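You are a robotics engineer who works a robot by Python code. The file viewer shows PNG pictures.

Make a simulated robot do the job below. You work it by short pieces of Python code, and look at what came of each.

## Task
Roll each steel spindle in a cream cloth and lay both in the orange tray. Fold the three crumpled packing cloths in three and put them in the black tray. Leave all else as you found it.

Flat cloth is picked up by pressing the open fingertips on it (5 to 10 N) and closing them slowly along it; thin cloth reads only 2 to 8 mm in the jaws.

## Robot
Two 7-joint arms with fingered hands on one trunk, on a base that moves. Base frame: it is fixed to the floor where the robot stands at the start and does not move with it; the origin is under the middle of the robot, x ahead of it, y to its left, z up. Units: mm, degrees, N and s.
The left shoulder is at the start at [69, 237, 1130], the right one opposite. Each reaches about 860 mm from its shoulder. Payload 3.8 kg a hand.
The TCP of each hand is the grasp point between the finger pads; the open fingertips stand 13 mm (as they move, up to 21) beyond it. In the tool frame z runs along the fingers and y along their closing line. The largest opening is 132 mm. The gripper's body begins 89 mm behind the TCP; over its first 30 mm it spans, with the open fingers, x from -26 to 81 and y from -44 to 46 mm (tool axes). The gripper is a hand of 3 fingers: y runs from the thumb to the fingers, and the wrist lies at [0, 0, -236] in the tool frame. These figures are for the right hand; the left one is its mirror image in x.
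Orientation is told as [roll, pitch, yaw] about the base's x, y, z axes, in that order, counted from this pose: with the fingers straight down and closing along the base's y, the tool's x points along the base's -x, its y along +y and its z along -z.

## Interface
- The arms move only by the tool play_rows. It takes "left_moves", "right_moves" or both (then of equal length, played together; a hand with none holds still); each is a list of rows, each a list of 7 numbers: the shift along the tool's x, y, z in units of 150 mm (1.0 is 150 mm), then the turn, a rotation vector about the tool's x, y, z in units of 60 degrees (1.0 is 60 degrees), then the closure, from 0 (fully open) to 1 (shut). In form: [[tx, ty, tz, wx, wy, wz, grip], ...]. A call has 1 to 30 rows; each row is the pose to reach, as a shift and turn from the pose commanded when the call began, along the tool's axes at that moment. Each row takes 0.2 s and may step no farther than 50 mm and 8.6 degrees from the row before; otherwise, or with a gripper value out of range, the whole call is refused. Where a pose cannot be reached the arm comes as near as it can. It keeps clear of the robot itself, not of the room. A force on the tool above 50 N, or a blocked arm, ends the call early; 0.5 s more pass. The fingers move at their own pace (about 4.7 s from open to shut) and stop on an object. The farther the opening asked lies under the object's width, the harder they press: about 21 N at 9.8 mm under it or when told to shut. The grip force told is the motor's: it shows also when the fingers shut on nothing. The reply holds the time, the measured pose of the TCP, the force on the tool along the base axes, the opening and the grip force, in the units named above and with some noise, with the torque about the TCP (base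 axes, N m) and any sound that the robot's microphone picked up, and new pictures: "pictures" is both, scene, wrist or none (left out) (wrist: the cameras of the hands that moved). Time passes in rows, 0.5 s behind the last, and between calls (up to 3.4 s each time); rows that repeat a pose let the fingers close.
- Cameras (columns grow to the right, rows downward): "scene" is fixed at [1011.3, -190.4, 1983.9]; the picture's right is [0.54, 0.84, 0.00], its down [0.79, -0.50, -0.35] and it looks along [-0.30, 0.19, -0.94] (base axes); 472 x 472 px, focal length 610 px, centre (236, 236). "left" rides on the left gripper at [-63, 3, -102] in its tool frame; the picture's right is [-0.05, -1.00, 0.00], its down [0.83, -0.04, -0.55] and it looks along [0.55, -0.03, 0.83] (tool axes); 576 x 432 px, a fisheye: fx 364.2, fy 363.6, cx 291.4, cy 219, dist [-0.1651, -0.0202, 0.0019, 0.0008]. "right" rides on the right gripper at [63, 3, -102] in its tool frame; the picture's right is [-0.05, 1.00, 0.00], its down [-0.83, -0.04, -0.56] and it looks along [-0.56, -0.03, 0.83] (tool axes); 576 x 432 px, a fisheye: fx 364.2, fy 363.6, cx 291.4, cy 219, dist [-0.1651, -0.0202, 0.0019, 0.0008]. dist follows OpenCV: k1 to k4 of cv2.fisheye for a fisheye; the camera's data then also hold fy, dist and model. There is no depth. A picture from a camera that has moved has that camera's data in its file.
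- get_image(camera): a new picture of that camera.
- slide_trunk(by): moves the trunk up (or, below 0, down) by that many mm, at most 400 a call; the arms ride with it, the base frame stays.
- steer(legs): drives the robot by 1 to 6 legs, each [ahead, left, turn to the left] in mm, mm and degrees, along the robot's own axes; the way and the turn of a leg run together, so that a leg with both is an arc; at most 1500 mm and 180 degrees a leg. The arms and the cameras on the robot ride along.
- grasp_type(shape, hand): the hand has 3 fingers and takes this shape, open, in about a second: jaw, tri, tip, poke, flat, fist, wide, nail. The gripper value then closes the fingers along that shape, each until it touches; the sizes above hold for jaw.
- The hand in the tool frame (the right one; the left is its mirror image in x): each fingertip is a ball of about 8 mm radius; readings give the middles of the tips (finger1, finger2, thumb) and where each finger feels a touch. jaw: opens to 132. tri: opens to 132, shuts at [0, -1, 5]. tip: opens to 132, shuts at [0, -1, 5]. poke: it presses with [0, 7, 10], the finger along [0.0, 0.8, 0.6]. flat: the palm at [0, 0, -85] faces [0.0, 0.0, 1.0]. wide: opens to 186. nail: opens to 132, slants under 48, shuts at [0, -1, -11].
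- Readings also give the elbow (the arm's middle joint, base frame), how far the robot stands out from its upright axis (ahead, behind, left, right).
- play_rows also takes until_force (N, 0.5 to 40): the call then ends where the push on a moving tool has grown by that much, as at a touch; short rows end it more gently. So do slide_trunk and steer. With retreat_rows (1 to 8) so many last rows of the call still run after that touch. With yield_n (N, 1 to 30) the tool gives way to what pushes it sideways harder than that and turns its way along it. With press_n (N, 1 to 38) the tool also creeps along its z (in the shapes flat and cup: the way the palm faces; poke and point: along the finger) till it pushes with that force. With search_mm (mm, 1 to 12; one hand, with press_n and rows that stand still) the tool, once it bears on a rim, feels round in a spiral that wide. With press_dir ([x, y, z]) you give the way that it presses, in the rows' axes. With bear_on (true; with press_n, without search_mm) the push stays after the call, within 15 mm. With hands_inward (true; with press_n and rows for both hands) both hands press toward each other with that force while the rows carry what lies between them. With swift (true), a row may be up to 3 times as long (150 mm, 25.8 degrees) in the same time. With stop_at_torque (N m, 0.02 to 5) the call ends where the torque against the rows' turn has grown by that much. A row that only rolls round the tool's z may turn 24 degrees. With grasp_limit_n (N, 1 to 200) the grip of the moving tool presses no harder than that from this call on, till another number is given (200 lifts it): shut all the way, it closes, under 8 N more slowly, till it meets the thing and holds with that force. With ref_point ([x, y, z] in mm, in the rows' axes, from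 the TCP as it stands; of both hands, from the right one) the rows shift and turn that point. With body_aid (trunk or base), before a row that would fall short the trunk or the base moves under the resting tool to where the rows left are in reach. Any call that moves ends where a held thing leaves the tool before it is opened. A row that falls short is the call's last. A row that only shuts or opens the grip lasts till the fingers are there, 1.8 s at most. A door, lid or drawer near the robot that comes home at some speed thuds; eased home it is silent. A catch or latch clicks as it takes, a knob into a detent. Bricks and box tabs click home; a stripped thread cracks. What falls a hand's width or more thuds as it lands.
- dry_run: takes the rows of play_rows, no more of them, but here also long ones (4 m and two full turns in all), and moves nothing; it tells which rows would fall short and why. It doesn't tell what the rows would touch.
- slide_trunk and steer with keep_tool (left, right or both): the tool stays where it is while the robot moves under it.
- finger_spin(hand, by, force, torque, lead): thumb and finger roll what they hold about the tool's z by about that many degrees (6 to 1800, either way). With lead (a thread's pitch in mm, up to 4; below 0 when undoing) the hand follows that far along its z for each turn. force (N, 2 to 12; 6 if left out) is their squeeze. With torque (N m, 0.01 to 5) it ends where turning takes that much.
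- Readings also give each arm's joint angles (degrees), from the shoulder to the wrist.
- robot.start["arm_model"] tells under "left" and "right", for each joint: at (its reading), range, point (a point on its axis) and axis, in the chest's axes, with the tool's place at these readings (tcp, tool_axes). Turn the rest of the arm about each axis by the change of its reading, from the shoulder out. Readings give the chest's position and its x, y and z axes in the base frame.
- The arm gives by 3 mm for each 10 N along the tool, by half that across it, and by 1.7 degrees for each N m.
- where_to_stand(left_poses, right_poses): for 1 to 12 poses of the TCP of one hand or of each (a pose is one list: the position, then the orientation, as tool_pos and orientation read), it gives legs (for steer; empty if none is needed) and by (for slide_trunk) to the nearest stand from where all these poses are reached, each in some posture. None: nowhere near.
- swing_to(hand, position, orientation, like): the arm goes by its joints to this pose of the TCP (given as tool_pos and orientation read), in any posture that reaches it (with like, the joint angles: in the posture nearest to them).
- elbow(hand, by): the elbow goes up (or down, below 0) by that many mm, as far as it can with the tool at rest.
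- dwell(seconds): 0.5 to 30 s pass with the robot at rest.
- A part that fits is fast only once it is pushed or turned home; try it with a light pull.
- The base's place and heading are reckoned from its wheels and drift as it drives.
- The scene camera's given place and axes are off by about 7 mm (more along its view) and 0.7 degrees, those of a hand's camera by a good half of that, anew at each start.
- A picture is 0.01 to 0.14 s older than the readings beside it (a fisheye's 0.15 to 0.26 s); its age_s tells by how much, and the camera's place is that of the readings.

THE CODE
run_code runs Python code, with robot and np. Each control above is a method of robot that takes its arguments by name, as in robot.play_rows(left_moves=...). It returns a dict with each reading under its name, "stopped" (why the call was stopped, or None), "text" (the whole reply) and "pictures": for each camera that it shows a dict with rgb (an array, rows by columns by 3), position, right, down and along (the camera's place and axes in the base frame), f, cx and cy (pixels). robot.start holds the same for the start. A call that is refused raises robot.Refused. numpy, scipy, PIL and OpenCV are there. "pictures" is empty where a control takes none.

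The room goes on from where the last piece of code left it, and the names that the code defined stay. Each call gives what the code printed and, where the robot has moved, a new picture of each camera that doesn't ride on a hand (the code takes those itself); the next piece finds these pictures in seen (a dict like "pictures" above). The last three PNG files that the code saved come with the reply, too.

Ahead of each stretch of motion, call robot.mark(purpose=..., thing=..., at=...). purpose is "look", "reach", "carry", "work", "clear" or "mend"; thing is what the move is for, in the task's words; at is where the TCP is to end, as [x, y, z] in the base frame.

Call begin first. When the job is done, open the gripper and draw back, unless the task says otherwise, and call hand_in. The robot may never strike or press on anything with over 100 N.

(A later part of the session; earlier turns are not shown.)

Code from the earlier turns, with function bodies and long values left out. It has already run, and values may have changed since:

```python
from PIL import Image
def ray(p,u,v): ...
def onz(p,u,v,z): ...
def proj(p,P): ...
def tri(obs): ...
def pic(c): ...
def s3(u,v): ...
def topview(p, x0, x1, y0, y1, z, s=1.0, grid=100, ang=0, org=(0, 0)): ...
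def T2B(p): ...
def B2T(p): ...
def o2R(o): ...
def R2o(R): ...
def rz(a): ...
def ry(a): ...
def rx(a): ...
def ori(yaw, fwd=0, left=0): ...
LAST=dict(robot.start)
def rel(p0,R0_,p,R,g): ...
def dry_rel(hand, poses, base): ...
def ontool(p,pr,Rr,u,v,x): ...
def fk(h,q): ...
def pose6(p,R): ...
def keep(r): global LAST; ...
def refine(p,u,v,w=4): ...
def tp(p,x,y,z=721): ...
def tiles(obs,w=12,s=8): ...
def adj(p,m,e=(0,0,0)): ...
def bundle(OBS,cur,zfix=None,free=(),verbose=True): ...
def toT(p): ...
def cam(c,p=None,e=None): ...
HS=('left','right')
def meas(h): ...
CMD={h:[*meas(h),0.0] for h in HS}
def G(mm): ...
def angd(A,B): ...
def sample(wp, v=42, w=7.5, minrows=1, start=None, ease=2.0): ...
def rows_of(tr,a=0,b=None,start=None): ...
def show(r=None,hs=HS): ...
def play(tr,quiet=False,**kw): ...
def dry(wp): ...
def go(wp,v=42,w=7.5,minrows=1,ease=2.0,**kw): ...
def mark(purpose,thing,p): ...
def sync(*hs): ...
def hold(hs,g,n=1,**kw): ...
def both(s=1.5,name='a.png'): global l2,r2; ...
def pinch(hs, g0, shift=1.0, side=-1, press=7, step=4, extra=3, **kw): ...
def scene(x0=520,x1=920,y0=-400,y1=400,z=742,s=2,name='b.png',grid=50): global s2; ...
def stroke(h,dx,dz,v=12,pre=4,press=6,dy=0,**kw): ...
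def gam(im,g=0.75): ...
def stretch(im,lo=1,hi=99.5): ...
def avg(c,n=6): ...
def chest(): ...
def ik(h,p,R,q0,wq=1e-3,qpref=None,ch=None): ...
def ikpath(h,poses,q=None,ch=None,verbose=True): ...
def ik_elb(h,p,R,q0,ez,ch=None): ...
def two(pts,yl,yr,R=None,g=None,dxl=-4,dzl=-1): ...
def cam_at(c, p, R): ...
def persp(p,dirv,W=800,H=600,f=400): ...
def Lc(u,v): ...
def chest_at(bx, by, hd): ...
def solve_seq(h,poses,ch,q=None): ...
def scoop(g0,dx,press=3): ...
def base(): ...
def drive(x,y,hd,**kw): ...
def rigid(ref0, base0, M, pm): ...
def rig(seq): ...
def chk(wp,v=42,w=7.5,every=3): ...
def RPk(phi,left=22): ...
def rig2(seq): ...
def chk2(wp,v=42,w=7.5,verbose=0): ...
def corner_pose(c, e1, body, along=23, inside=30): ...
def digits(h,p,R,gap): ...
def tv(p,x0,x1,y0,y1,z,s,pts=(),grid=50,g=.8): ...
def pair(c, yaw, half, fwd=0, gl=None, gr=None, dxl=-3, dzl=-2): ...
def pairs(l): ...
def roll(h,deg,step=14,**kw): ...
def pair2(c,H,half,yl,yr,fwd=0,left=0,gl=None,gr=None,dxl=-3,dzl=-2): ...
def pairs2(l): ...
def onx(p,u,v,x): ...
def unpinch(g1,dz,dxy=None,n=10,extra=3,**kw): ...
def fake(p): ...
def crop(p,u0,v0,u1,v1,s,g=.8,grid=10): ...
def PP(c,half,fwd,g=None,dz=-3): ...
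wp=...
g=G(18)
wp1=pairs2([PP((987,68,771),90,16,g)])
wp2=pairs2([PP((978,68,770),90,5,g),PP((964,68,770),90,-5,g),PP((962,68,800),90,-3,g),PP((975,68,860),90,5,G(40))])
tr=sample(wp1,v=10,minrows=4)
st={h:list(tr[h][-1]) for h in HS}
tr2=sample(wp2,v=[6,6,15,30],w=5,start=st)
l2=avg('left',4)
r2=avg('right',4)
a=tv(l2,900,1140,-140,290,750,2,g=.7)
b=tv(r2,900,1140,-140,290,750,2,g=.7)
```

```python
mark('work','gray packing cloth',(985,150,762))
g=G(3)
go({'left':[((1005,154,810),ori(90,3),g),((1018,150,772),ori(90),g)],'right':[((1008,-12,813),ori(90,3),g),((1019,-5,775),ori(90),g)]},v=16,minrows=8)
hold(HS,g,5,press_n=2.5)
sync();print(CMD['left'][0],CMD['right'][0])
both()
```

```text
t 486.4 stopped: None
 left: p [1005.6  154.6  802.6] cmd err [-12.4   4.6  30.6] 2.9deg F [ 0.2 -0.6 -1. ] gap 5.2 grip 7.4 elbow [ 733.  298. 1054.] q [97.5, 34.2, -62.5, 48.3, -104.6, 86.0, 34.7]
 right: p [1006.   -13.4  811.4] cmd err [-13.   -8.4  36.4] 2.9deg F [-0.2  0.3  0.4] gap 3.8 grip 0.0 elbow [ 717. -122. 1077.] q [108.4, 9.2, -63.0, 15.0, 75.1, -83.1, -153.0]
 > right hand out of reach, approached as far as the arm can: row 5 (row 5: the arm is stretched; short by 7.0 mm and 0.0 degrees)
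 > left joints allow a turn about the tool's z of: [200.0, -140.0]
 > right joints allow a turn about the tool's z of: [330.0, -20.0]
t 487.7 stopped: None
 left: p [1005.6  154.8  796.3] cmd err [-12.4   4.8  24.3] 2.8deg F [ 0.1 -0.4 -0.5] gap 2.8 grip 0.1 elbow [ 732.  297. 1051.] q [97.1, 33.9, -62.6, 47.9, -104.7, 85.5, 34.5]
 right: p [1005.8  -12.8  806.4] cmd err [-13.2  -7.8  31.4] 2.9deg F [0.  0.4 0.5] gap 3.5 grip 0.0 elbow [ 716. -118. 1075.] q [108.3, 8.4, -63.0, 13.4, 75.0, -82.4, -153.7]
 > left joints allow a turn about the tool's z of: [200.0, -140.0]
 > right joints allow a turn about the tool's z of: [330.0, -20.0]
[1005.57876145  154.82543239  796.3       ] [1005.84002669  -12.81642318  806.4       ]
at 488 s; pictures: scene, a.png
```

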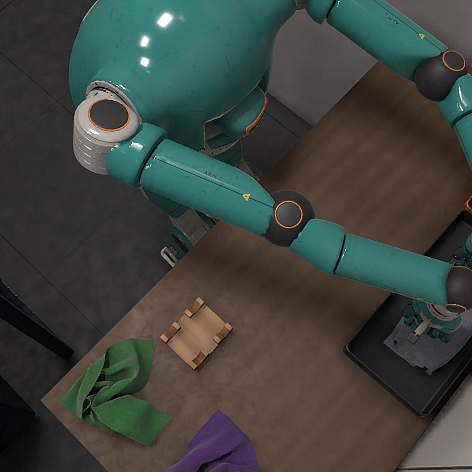

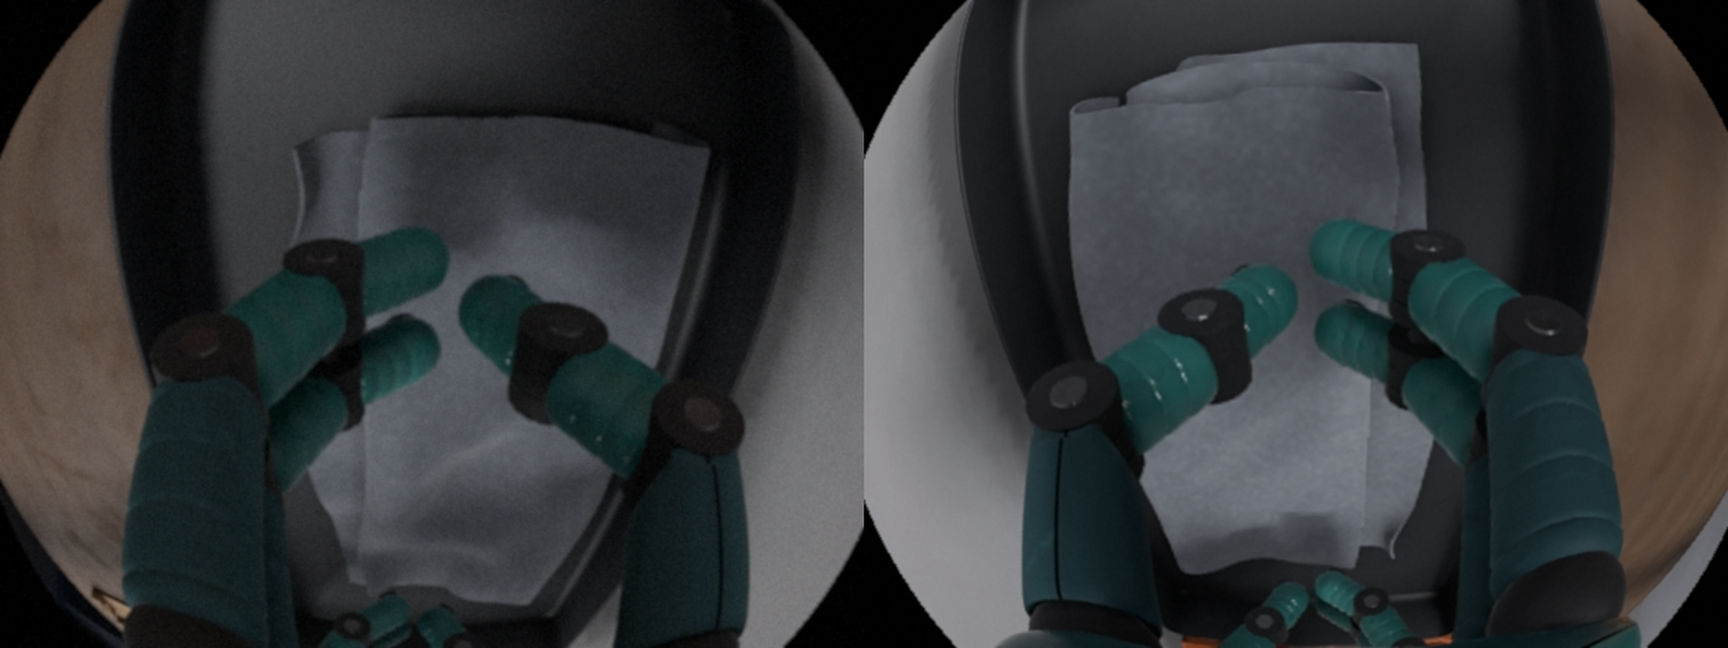

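```python
def play(tr,quiet=False,**kw):
    N=len(next(iter(tr.values())));k=int(np.ceil(N/30));cut=np.linspace(0,N,k+1).round().astype(int)
    for a,b in zip(cut[:-1],cut[1:]):
        r=keep(robot.play_rows(**rows_of(tr,a,b),**kw))
        for h,l in tr.items(): CMD[h]=list(l[b-1])
        if r['stopped'] or 'out of reach' in r['text']:
            for h in tr: CMD[h][0],CMD[h][1]=meas(h)
            if not r['stopped']: r=dict(r);r['stopped']='out of reach'
            break
    if not quiet: show(r,list(tr))
    return r
g=G(3)
wp={'left':[((1017,150,771),ori(90,12),g)],'right':[((1018,-5,774),ori(90,12),g)]}
chk2(wp)
r=go(wp,v=12,w=4)
if not r['stopped']:
    hold(HS,g,6,press_n=2.5);sync()
both()
```

```text
left 3 rows; maxerr 0.0 at 1 margins [ 74.  58.  83.  49.  52.  32. 130.] elbow min [ 724.  304. 1033.] max [ 730.  320. 1046.] q end [  93.   37.  -64.   58. -112.   76.   42.]
right 3 rows; maxerr 0.0 at 0 margins [65. 35. 81. 22. 91. 34. 24.] elbow min [ 721. -170. 1043.] max [ 723. -143. 1064.] q end [ 101.   16.  -66.   36.   68.  -75. -139.]
t 488.8 stopped: None
 left: p [1016.8  150.2  770.3] cmd err [-0.2  0.2 -0.7] 0.2deg F [-0.3 -0.3 -0.3] gap 2.8 grip 0.0 elbow [ 724.  320. 1033.] q [92.8, 36.8, -64.2, 57.7, -111.3, 76.4, 41.7]
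 right: p [1018.6   -5.1  774. ] cmd err [ 0.6 -0.1  0. ] 0.1deg F [-0.1  0.3  0. ] gap 3.5 grip 0.0 elbow [ 722. -168. 1044.] q [101.3, 15.8, -66.6, 35.4, 68.6, -74.8, -139.5]
 > left joints allow a turn about the tool's z of: [210.0, -150.0]
 > right joints allow a turn about the tool's z of: [320.0, -30.0]
t 490.5 stopped: None
 left: p [1018.5  149.1  764.1] cmd err [ 1.5 -0.9 -6.9] 0.2deg F [-0.1 -0.1 -0.1] gap 2.8 grip 0.0 elbow [ 724.  316. 1030.] q [92.6, 36.1, -64.3, 56.4, -111.4, 75.6, 41.1]
 right: p [1019.2   -5.   768.1] cmd err [ 1.2 -0.  -5.9] 0.1deg F [-0.2  0.5  0. ] gap 3.5 grip 0.0 elbow [ 721. -164. 1041.] q [101.1, 15.0, -66.6, 33.7, 68.5, -74.1, -140.3]
 > left joints allow a turn about the tool's z of: [210.0, -150.0]
 > right joints allow a turn about the tool's z of: [320.0, -30.0]
at 491 s; pictures: scene, a.png
```

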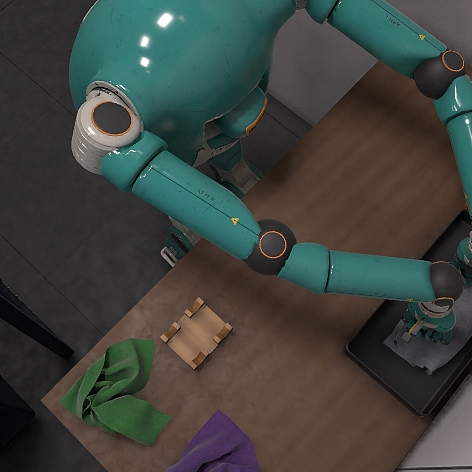

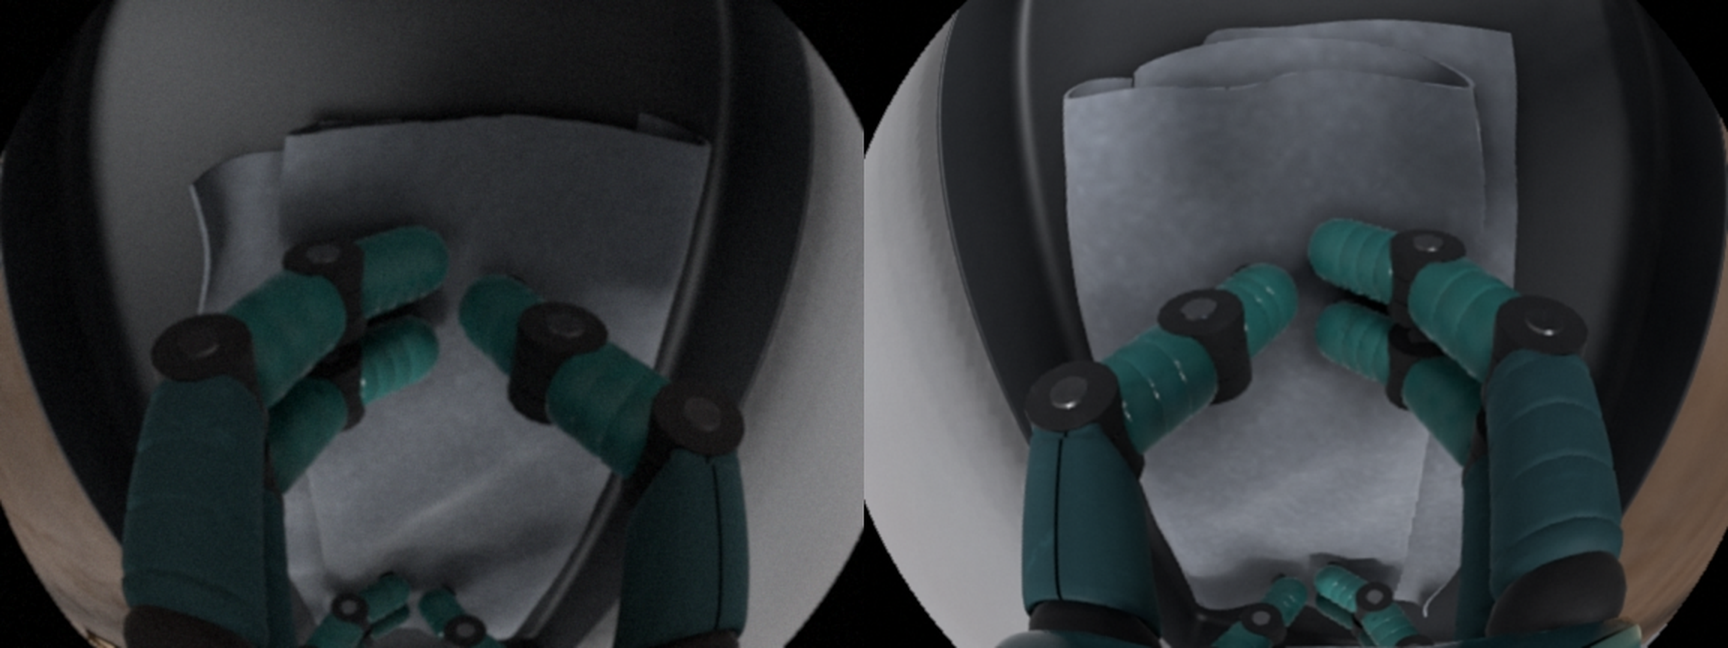

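```python
hold(HS,g,6,press_n=2.5);sync()
F={h:B2T(LAST[h+'_contact_force'])[2] for h in HS};print(F)
if min(F.values())>0.8:
    D={'left':30,'right':24}
    tr={h:[(CMD[h][0]+[-D[h]*i/7,0,0],CMD[h][1],g) for i in range(1,8)] for h in HS}
    play(tr,press_n=2.0);sync()
both()
```

```text
t 492.2 stopped: None
 left: p [1019.2  149.9  758.1] cmd err [ 0.6  0.8 -6. ] 0.0deg F [-0.2 -0.1  0.8] gap 3.1 grip 0.1 elbow [ 723.  314. 1027.] q [92.3, 35.5, -64.5, 55.3, -111.6, 74.9, 40.7]
 right: p [1020.1   -4.5  763.6] cmd err [ 0.9  0.5 -4.5] 0.0deg F [-0.5  0.1  2.2] gap 3.5 grip 0.0 elbow [ 720. -159. 1040.] q [101.0, 14.0, -66.5, 31.7, 68.5, -73.3, -141.3]
 > left joints allow a turn about the tool's z of: [210.0, -140.0]
 > right joints allow a turn about the tool's z of: [320.0, -30.0]
{'left': np.float64(0.8), 'right': np.float64(2.2)}
at 492 s; pictures: scene, a.png
```

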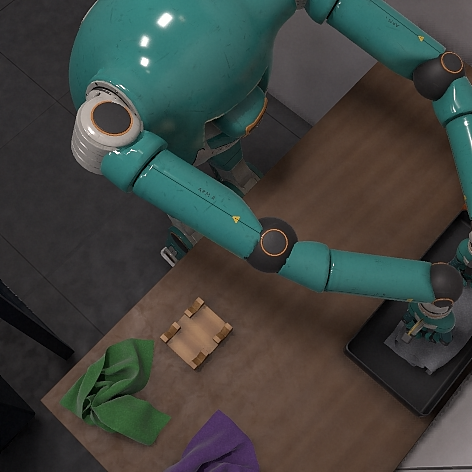

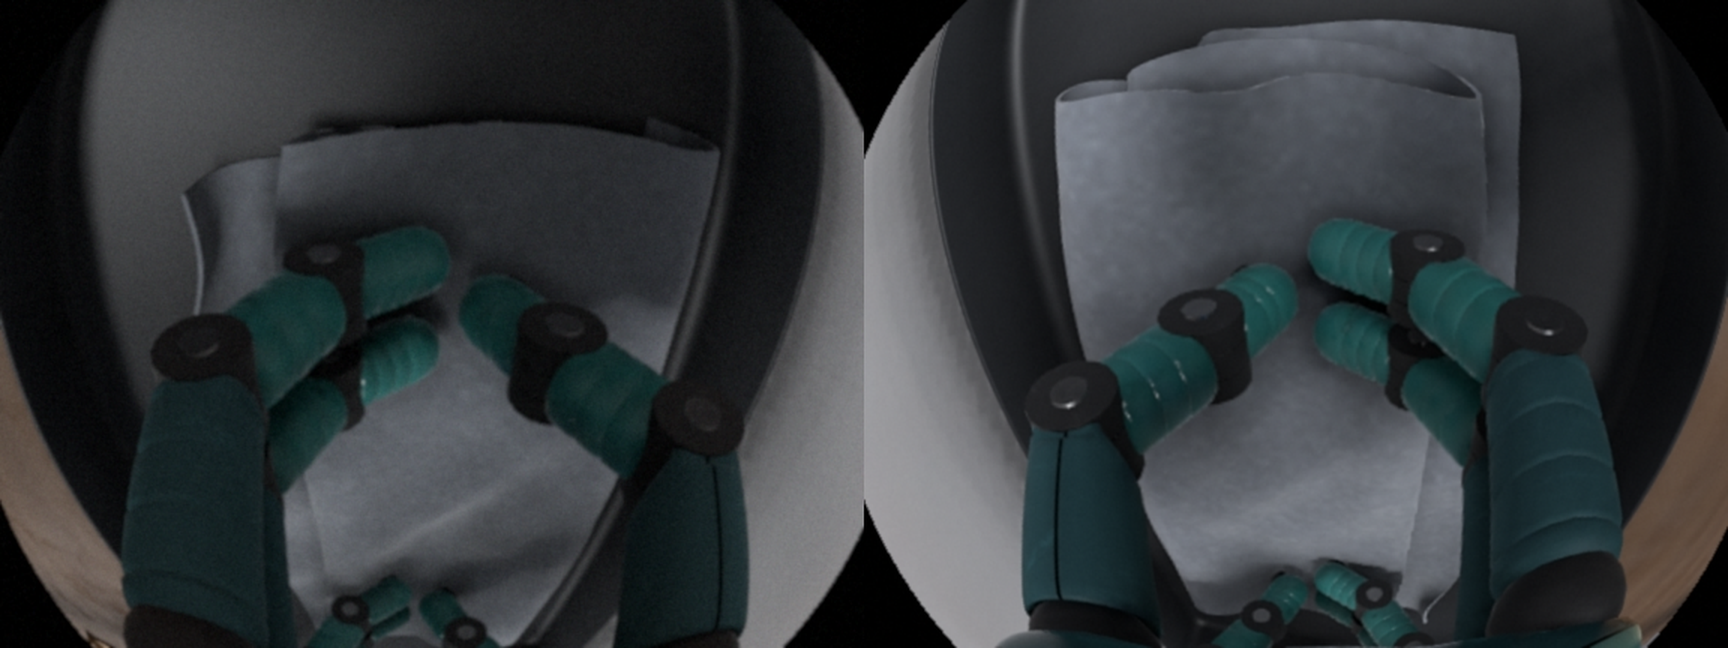

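```python
D={'left':28,'right':24}
tr={h:[(CMD[h][0]+[-D[h]*i/7,0,0],CMD[h][1],g) for i in range(1,8)] for h in HS}
play(tr,press_n=2.0);sync()
both()
l2=avg('left',4);r2=avg('right',4)
a=tv(l2,900,1140,-140,290,750,2,g=.7);b=tv(r2,900,1140,-140,290,750,2,g=.7)
Image.fromarray(np.hstack([np.array(a),np.array(b)])).save('b.png')
```

```text
t 494.1 stopped: None
 left: p [992.3 149.6 757.6] cmd err [ 1.1 -0.3 -0.5] 0.2deg F [ 0.9 -0.2  3.8] gap 3.1 grip 0.1 elbow [ 716.  341. 1024.] q [89.9, 39.9, -64.8, 66.6, -112.8, 76.3, 47.2]
 right: p [996.9  -4.6 763.4] cmd err [ 0.8 -0.1 -0.2] 0.1deg F [1.3 0.5 4.5] gap 3.5 grip 0.1 elbow [ 723. -197. 1032.] q [98.1, 20.1, -67.2, 47.4, 66.5, -76.1, -132.4]
 > left joints allow a turn about the tool's z of: [220.0, -130.0]
 > right joints allow a turn about the tool's z of: [320.0, -40.0]
at 494 s; pictures: scene, a.png, b.png
```

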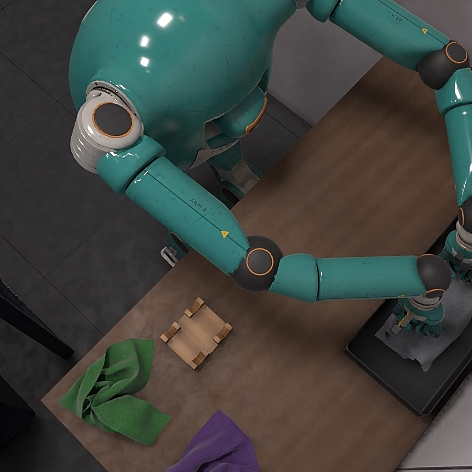

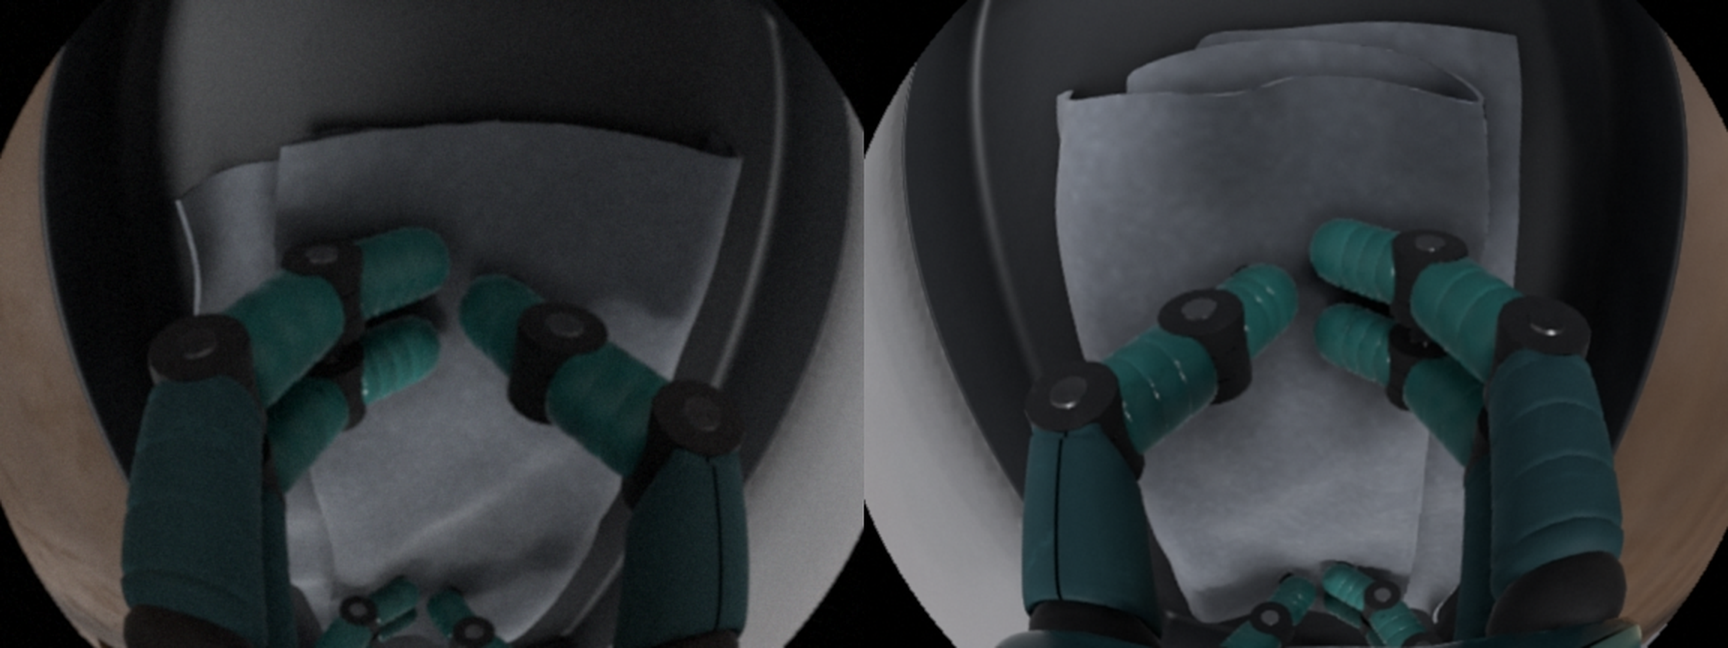

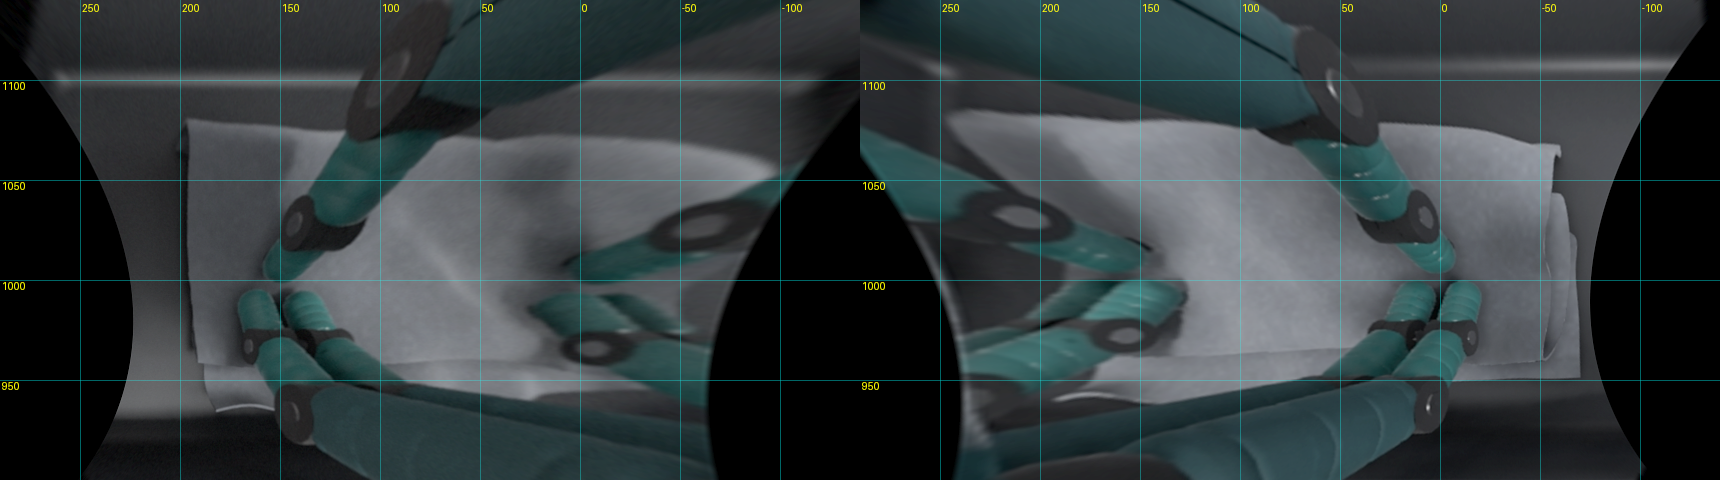

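```python
mark('mend','gray packing cloth',(991,158,759))
wp={'left':[((992,151,775),ori(90,9),G(46)),((991,157,778),ori(90,2),G(46)),((991,158,761),ori(90,2),G(46))],'right':[((997,-6,780),ori(90,9),G(46)),((996,-17,783),ori(90,2),G(46)),((996,-18,766),ori(90,2),G(46))]}
chk2(wp)
tr0=sample({h:[(wp[h][0][0],wp[h][0][1],g)] for h in HS},v=12,ease=0,minrows=2);st={h:list(tr0[h][-1]) for h in HS}
tr1=sample({h:wp[h][1:2] for h in HS},v=12,ease=0,minrows=6,start=st);st={h:list(tr1[h][-1]) for h in HS}
tr2=sample({h:wp[h][2:] for h in HS},v=8,start=st)
r=play({h:tr0[h]+tr1[h]+tr2[h] for h in HS})
if not r['stopped']:
    hold(HS,G(46),3,press_n=7)
    both()
```

```text
left 3 rows; maxerr 0.0 at 1 margins [ 76.  58.  83.  49.  55.  30. 128.] elbow min [ 721.  307. 1032.] max [ 727.  334. 1040.] q end [  93.   35.  -63.   51. -105.   83.   36.]
right 3 rows; maxerr 0.1 at 1 margins [66. 32. 81. 15. 90. 32. 20.] elbow min [ 715. -187. 1043.] max [ 724. -131. 1055.] q end [ 104.    9.  -63.   17.   74.  -80. -152.]
t 496.9 stopped: None
 left: p [991.1 158.2 758.9] cmd err [ 0.1  0.2 -2.1] 0.2deg F [-0.1 -0.2  0. ] gap 45.1 grip 0.1 elbow [ 726.  307. 1031.] q [93.3, 34.7, -63.7, 50.9, -104.9, 82.7, 35.6]
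 right: p [995.4 -17.5 764.1] cmd err [-0.6  0.5 -1.9] 0.2deg F [-0.3  0.2  1.4] gap 45.8 grip 0.0 elbow [ 716. -135. 1048.] q [103.2, 10.1, -63.3, 19.4, 73.4, -80.4, -150.8]
 > left joints allow a turn about the tool's z of: [200.0, -140.0]
 > right joints allow a turn about the tool's z of: [330.0, -20.0]
t 497.9 stopped: None
 left: p [990.4 158.1 756.9] cmd err [-0.6  0.1 -4.1] 0.3deg F [-1.1  0.1  8.7] gap 45.5 grip 0.1 elbow [ 727.  306. 1030.] q [93.2, 34.2, -63.8, 50.1, -104.9, 82.6, 35.2]
 right: p [995.2 -18.5 763.1] cmd err [-0.8 -0.5 -2.9] 0.1deg F [0.4 0.8 5.4] gap 46.2 grip 0.1 elbow [ 716. -131. 1049.] q [103.4, 9.3, -63.1, 17.4, 73.5, -80.0, -151.9]
 > left joints allow a turn about the tool's z of: [200.0, -140.0]
 > right joints allow a turn about the tool's z of: [330.0, -20.0]
at 498 s; pictures: scene, a.png
```

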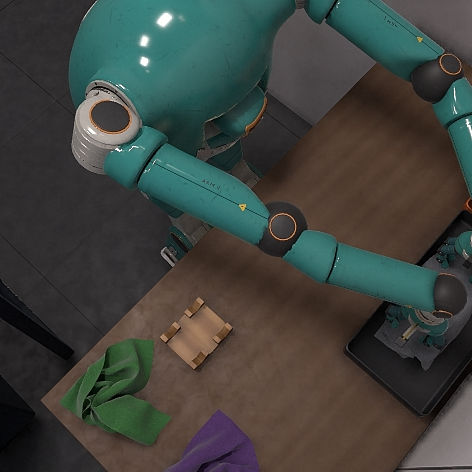

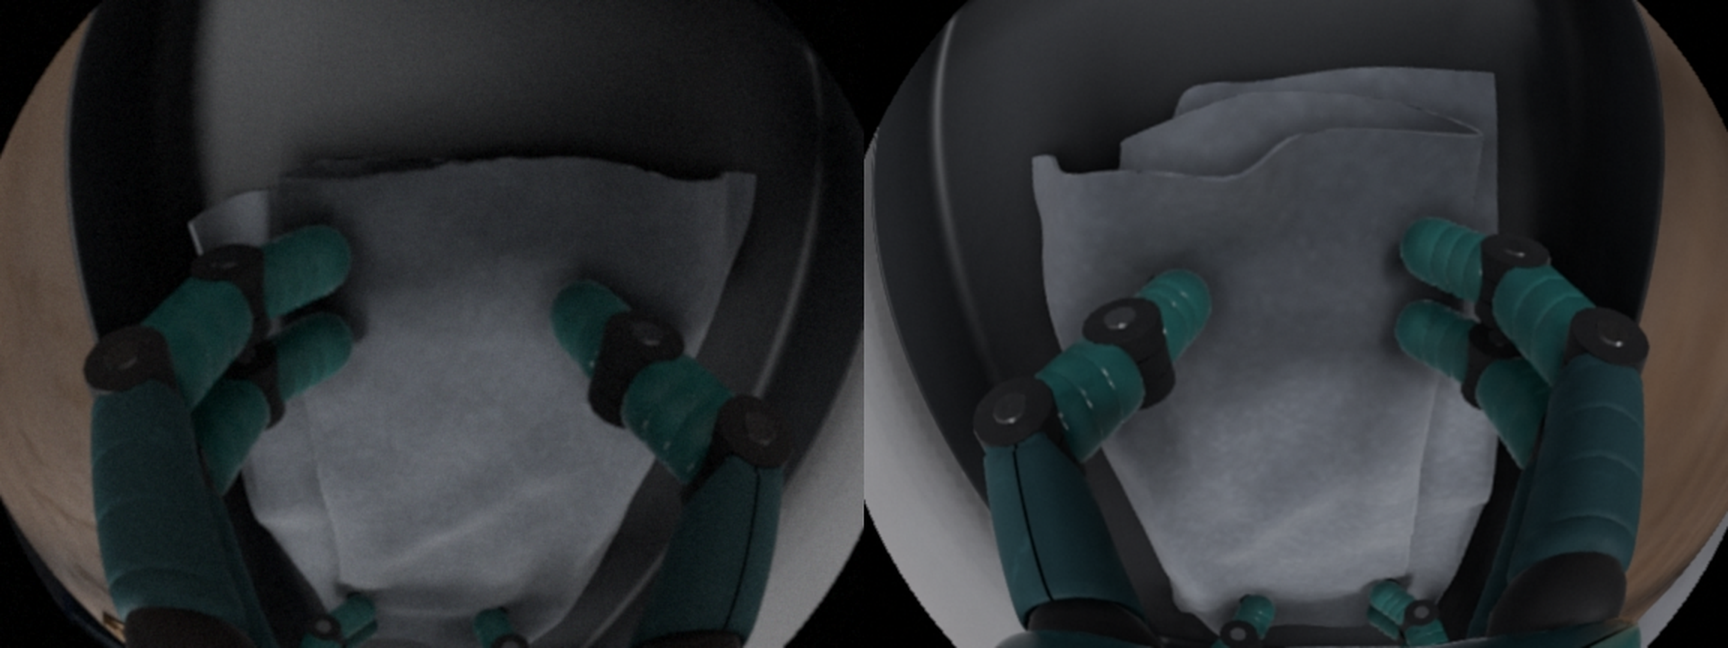

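```python
pinch(HS,46,shift=0.15,side=1)
both()
```

```text
t 499.6 stopped: stopped in row 3 (left hand): the held thing left the tool; the commanded pose is now the measured one
 left: p [991.2 158.3 757.5] cmd err [0. 0. 0.] 0.0deg F [ 1.2 -0.6  4.4] gap 38.1 grip 0.2 elbow [ 726.  306. 1031.] q [93.4, 34.3, -63.8, 50.1, -104.9, 82.7, 35.3]
 right: p [994.3 -18.1 762.5] cmd err [0. 0. 0.] 0.0deg F [-0.4  0.4  3. ] gap 29.7 grip 2.9 elbow [ 717. -137. 1047.] q [102.8, 10.5, -63.1, 20.3, 73.1, -80.5, -150.3]
 > left joints allow a turn about the tool's z of: [200.0, -140.0]
 > right joints allow a turn about the tool's z of: [330.0, -20.0]
 > stopped in row 3 (left hand): the held thing left the tool; the commanded pose is now the measured one
at 500 s; pictures: scene, a.png
```

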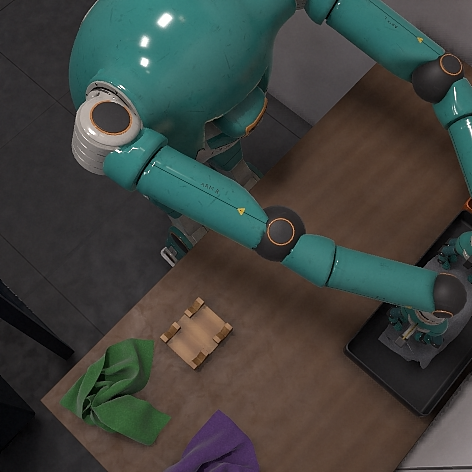

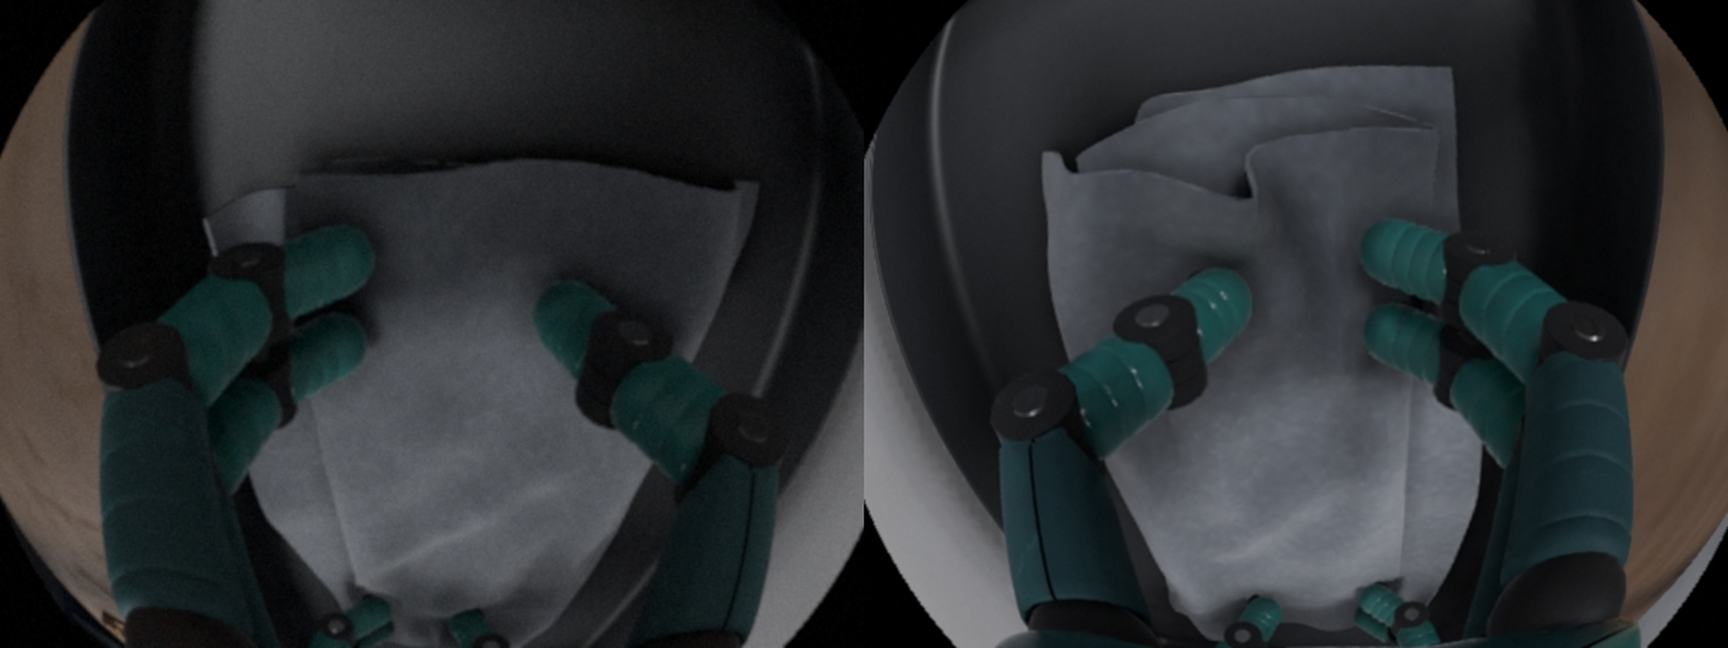

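```python
sync()
g0={'left':38,'right':30};n=4
tr={h:[(CMD[h][0],CMD[h][1],G(g0[h]+(20-g0[h])*i/n)) for i in range(1,n+1)] for h in HS}
play(tr,press_n=5);sync()
both()
```

```text
t 501.2 stopped: stopped in row 1 (left hand): the held thing left the tool; the commanded pose is now the measured one
 left: p [991.  158.1 757.3] cmd err [0. 0. 0.] 0.0deg F [ 0.9 -0.4  3.9] gap 33.6 grip 0.1 elbow [ 726.  306. 1031.] q [93.3, 34.3, -63.9, 50.3, -104.9, 82.6, 35.4]
 right: p [994.9 -17.9 763.1] cmd err [0. 0. 0.] 0.0deg F [-0.3 -0.1  1.6] gap 27.6 grip 0.8 elbow [ 715. -134. 1048.] q [103.1, 9.9, -63.0, 19.0, 73.1, -80.3, -150.9]
 > left joints allow a turn about the tool's z of: [200.0, -140.0]
 > right joints allow a turn about the tool's z of: [330.0, -20.0]
 > stopped in row 1 (left hand): the held thing left the tool; the commanded pose is now the measured one
at 501 s; pictures: scene, a.png
```

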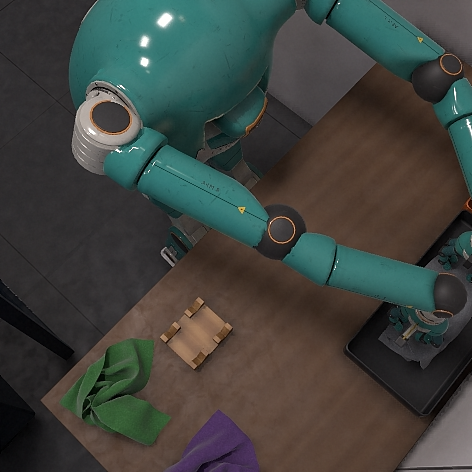

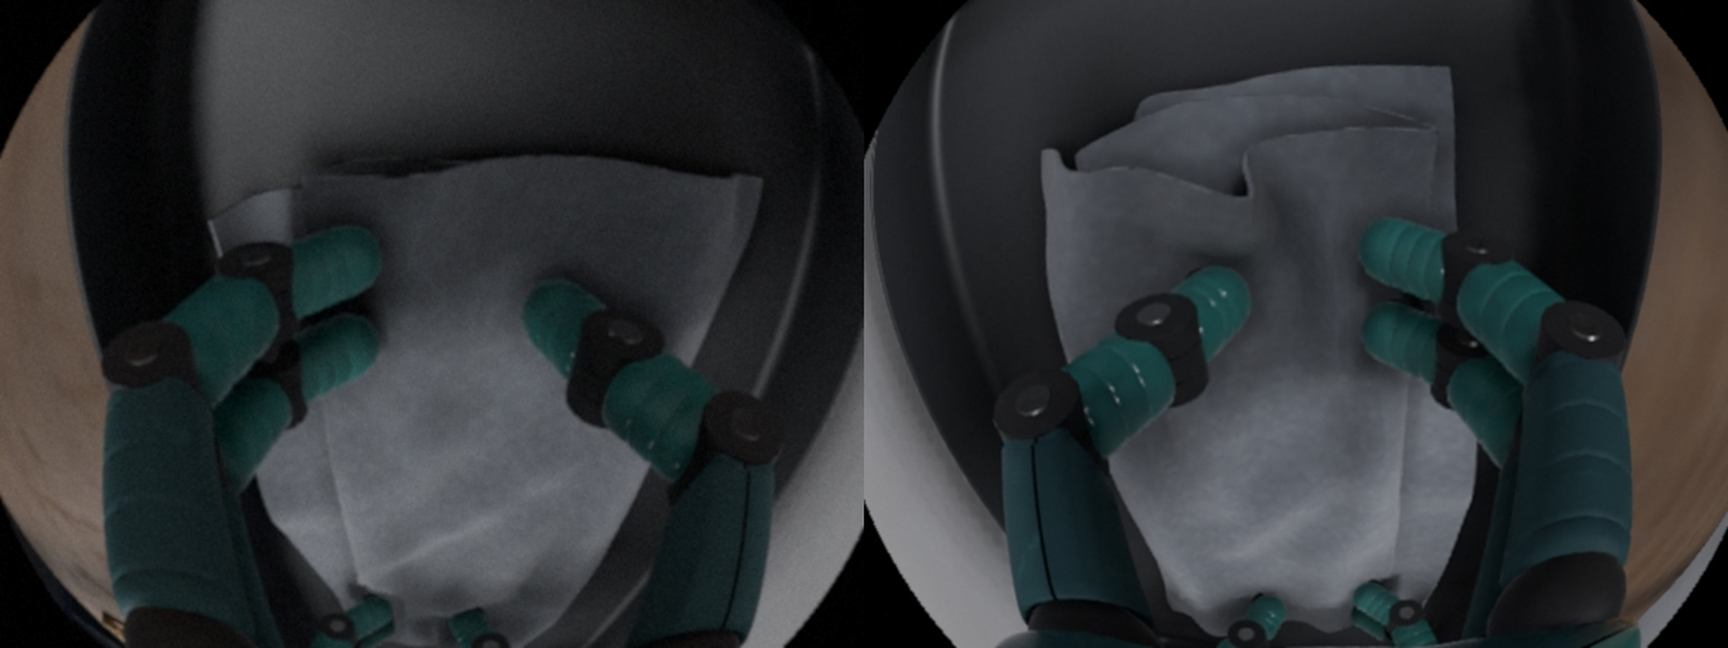

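```python
r=robot.get_image(camera='left')
print(LAST['text'])
for h in HS:
    p,R=meas(h);print(h,[ (p+R@np.array(t)).round(1) for t in LAST[h+'_fingertips']])
l2=avg('left',4);r2=avg('right',4)
a=tv(l2,900,1140,-140,290,750,2,g=.7);b=tv(r2,900,1140,-140,290,750,2,g=.7)
Image.fromarray(np.hstack([np.array(a),np.array(b)])).save('b.png')
Image.fromarray(np.hstack([crop(l2,120,80,520,300,2,g=.6,grid=40),crop(r2,100,30,420,250,2,g=.6,grid=40)])).save('a.png')
```

```text
time_s: 501.2
left_tool_pos: [916.7, 408.4, 757.3]
left_orientation: [-1.9, -0.1, 104.7]
left_contact_force: [1.0, -0.1, 3.9]
left_wrist_torque: [0.11, 0.09, 0.0]
left_finger_gap: 33.6
left_grip_force: 0.1
left_shape: jaw
left_fingertips: [[-11.2, 24.7, 5.0], [12.4, 24.7, 4.8], [0.4, -25.0, 3.8]]
left_joint angles: [93.3, 34.3, -63.9, 50.3, -104.9, 82.6, 35.4]
left_elbow: [623.0, 482.8, 1031.0]
right_tool_pos: [965.8, 239.4, 763.1]
right_orientation: [-2.1, 0.1, 104.9]
right_contact_force: [-0.3, -0.2, 1.6]
right_wrist_torque: [-0.07, 0.04, 0.0]
right_finger_gap: 27.6
right_grip_force: 0.8
right_shape: jaw
right_fingertips: [[11.9, 21.1, 4.7], [-12.6, 20.7, 5.4], [0.1, -21.9, 4.0]]
right_joint angles: [103.1, 9.9, -63.0, 19.0, 73.1, -80.3, -150.9]
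right_elbow: [725.9, 54.9, 1048.2]
left joints allow a turn about the tool's z of: [200.0, -140.0]
right joints allow a turn about the tool's z of: [330.0, -20.0]
trunk travel left (down, up): [-404.0, 77.0]
robot x, y, heading: [319.8, 105.0, 14.1]
stands out: [720.0, 280.0, 360.0, 310.0]
chest position: [350.4, 111.4, 1105.5]
chest axes: [[0.8916, 0.2232, -0.3941], [-0.2428, 0.9701, 0.0002], [0.3823, 0.0955, 0.9191]]
stopped in row 1 (left hand): the held thing left the tool; the commanded pose is now the measured one
left [array([966.6, 169.4, 751.5]), array([966.4, 145.8, 751.7]), array([1016.1,  157.6,  754.3])]
right [array([973.9, -29.7, 757.7]), array([974.4,  -5.2, 756.9]), array([1016.9,  -18. ,  759.9])]
at 501 s; pictures: b.png, a.png
```

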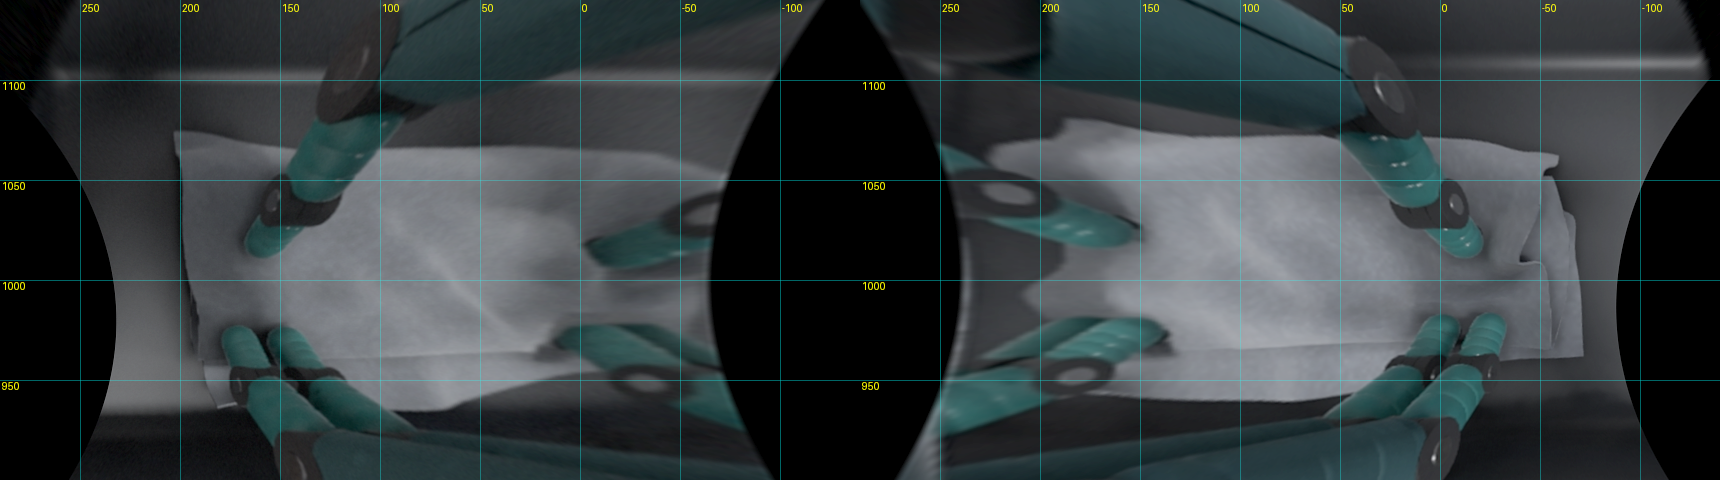

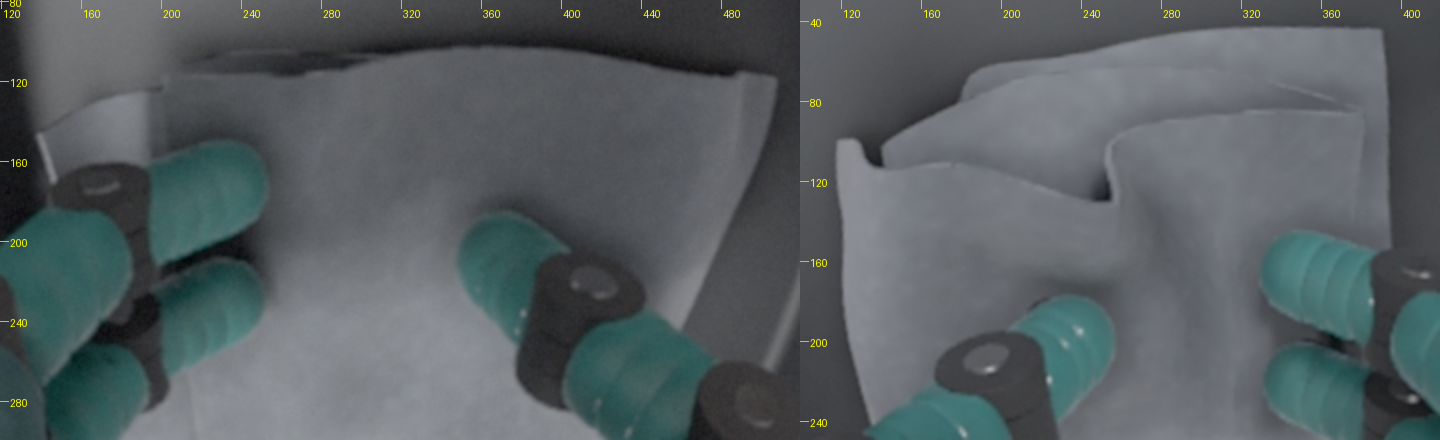

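```python
sync()
def fpose(h,tilt,gap,F):
    R=ori(90,tilt);return (F-R@np.array([0,gap/2+8,5.]),R,G(gap))
FP={}
for h in HS:
    p,R=meas(h);FP[h]=p+R@np.array([0,LAST[h+'_finger_gap']/2+8,5.])-[0,0,0.8]
tl={'left':-0.6,'right':1.0};g0={'left':33.6,'right':27.6};g1={'left':21,'right':18}
tr={h:[fpose(h,(2+tl[h])/2,g0[h],FP[h]),fpose(h,tl[h],g0[h],FP[h])]+[fpose(h,tl[h],g0[h]+(g1[h]-g0[h])*i/3,FP[h]) for i in (1,2,3)] for h in HS}
play(tr)
both()
for h in HS:
    p,R=meas(h);print(h,[ (p+R@np.array(t)).round(1) for t in LAST[h+'_fingertips']])
```

```text
t 502.9 stopped: None
 left: p [984.7 158.  754.5] cmd err [-0.3 -0.2 -1. ] 0.3deg F [ 0.1 -0.3  3.2] gap 14.0 grip 4.3 elbow [ 727.  300. 1030.] q [93.5, 33.3, -63.8, 48.1, -103.8, 84.2, 34.5]
 right: p [990.2 -17.2 761.5] cmd err [-0.   0.6 -0.3] 0.2deg F [-0.   0.6  0.8] gap 12.6 grip 2.6 elbow [ 716. -131. 1049.] q [103.7, 9.4, -65.8, 17.4, 76.9, -80.5, -151.9]
 > left joints allow a turn about the tool's z of: [200.0, -140.0]
 > right joints allow a turn about the tool's z of: [330.0, -20.0]
left [array([973.5, 170.8, 750.9]), array([975.3, 145.7, 751.1]), array([992.7, 158.1, 752.7])]
right [array([979.5, -29. , 758.6]), array([978.6,  -4.8, 759.5]), array([1001. ,  -16.8,  759.6])]
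at 503 s; pictures: scene, a.png
```

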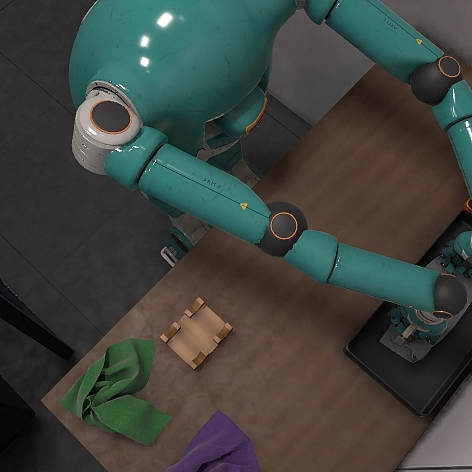

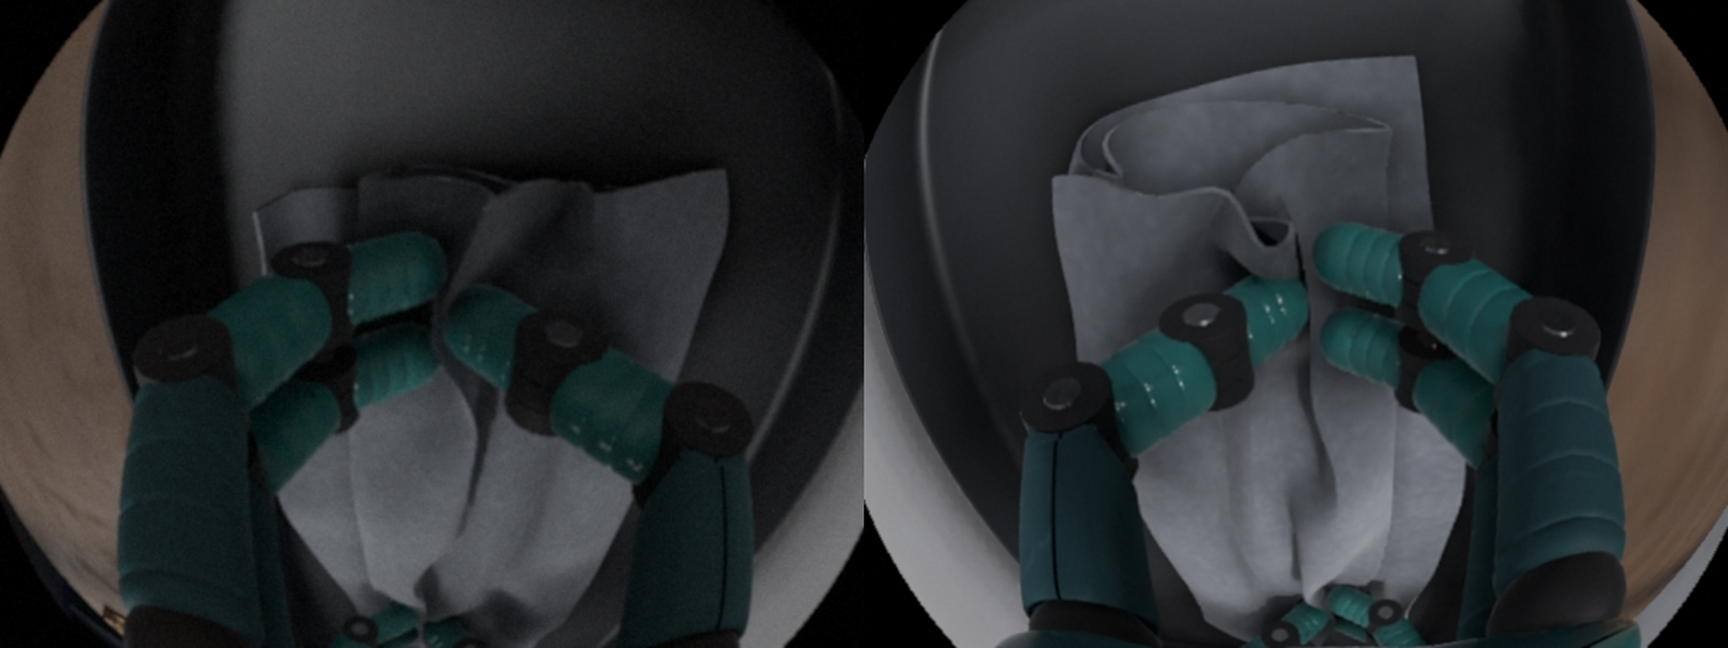

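```python
l2=avg('left',6);r2=avg('right',6)
a=tv(l2,900,1140,-140,290,750,2,g=.7);b=tv(r2,900,1140,-140,290,750,2,g=.7)
Image.fromarray(np.hstack([np.array(a),np.array(b)])).save('b.png')
Image.fromarray(crop(l2,150,90,510,330,4,g=.5,grid=40)).save('a.png');Image.fromarray(crop(r2,100,20,420,260,4,g=.7,grid=40)).save('c.png')
```

```text
at 503 s; pictures: b.png, a.png, c.png
```

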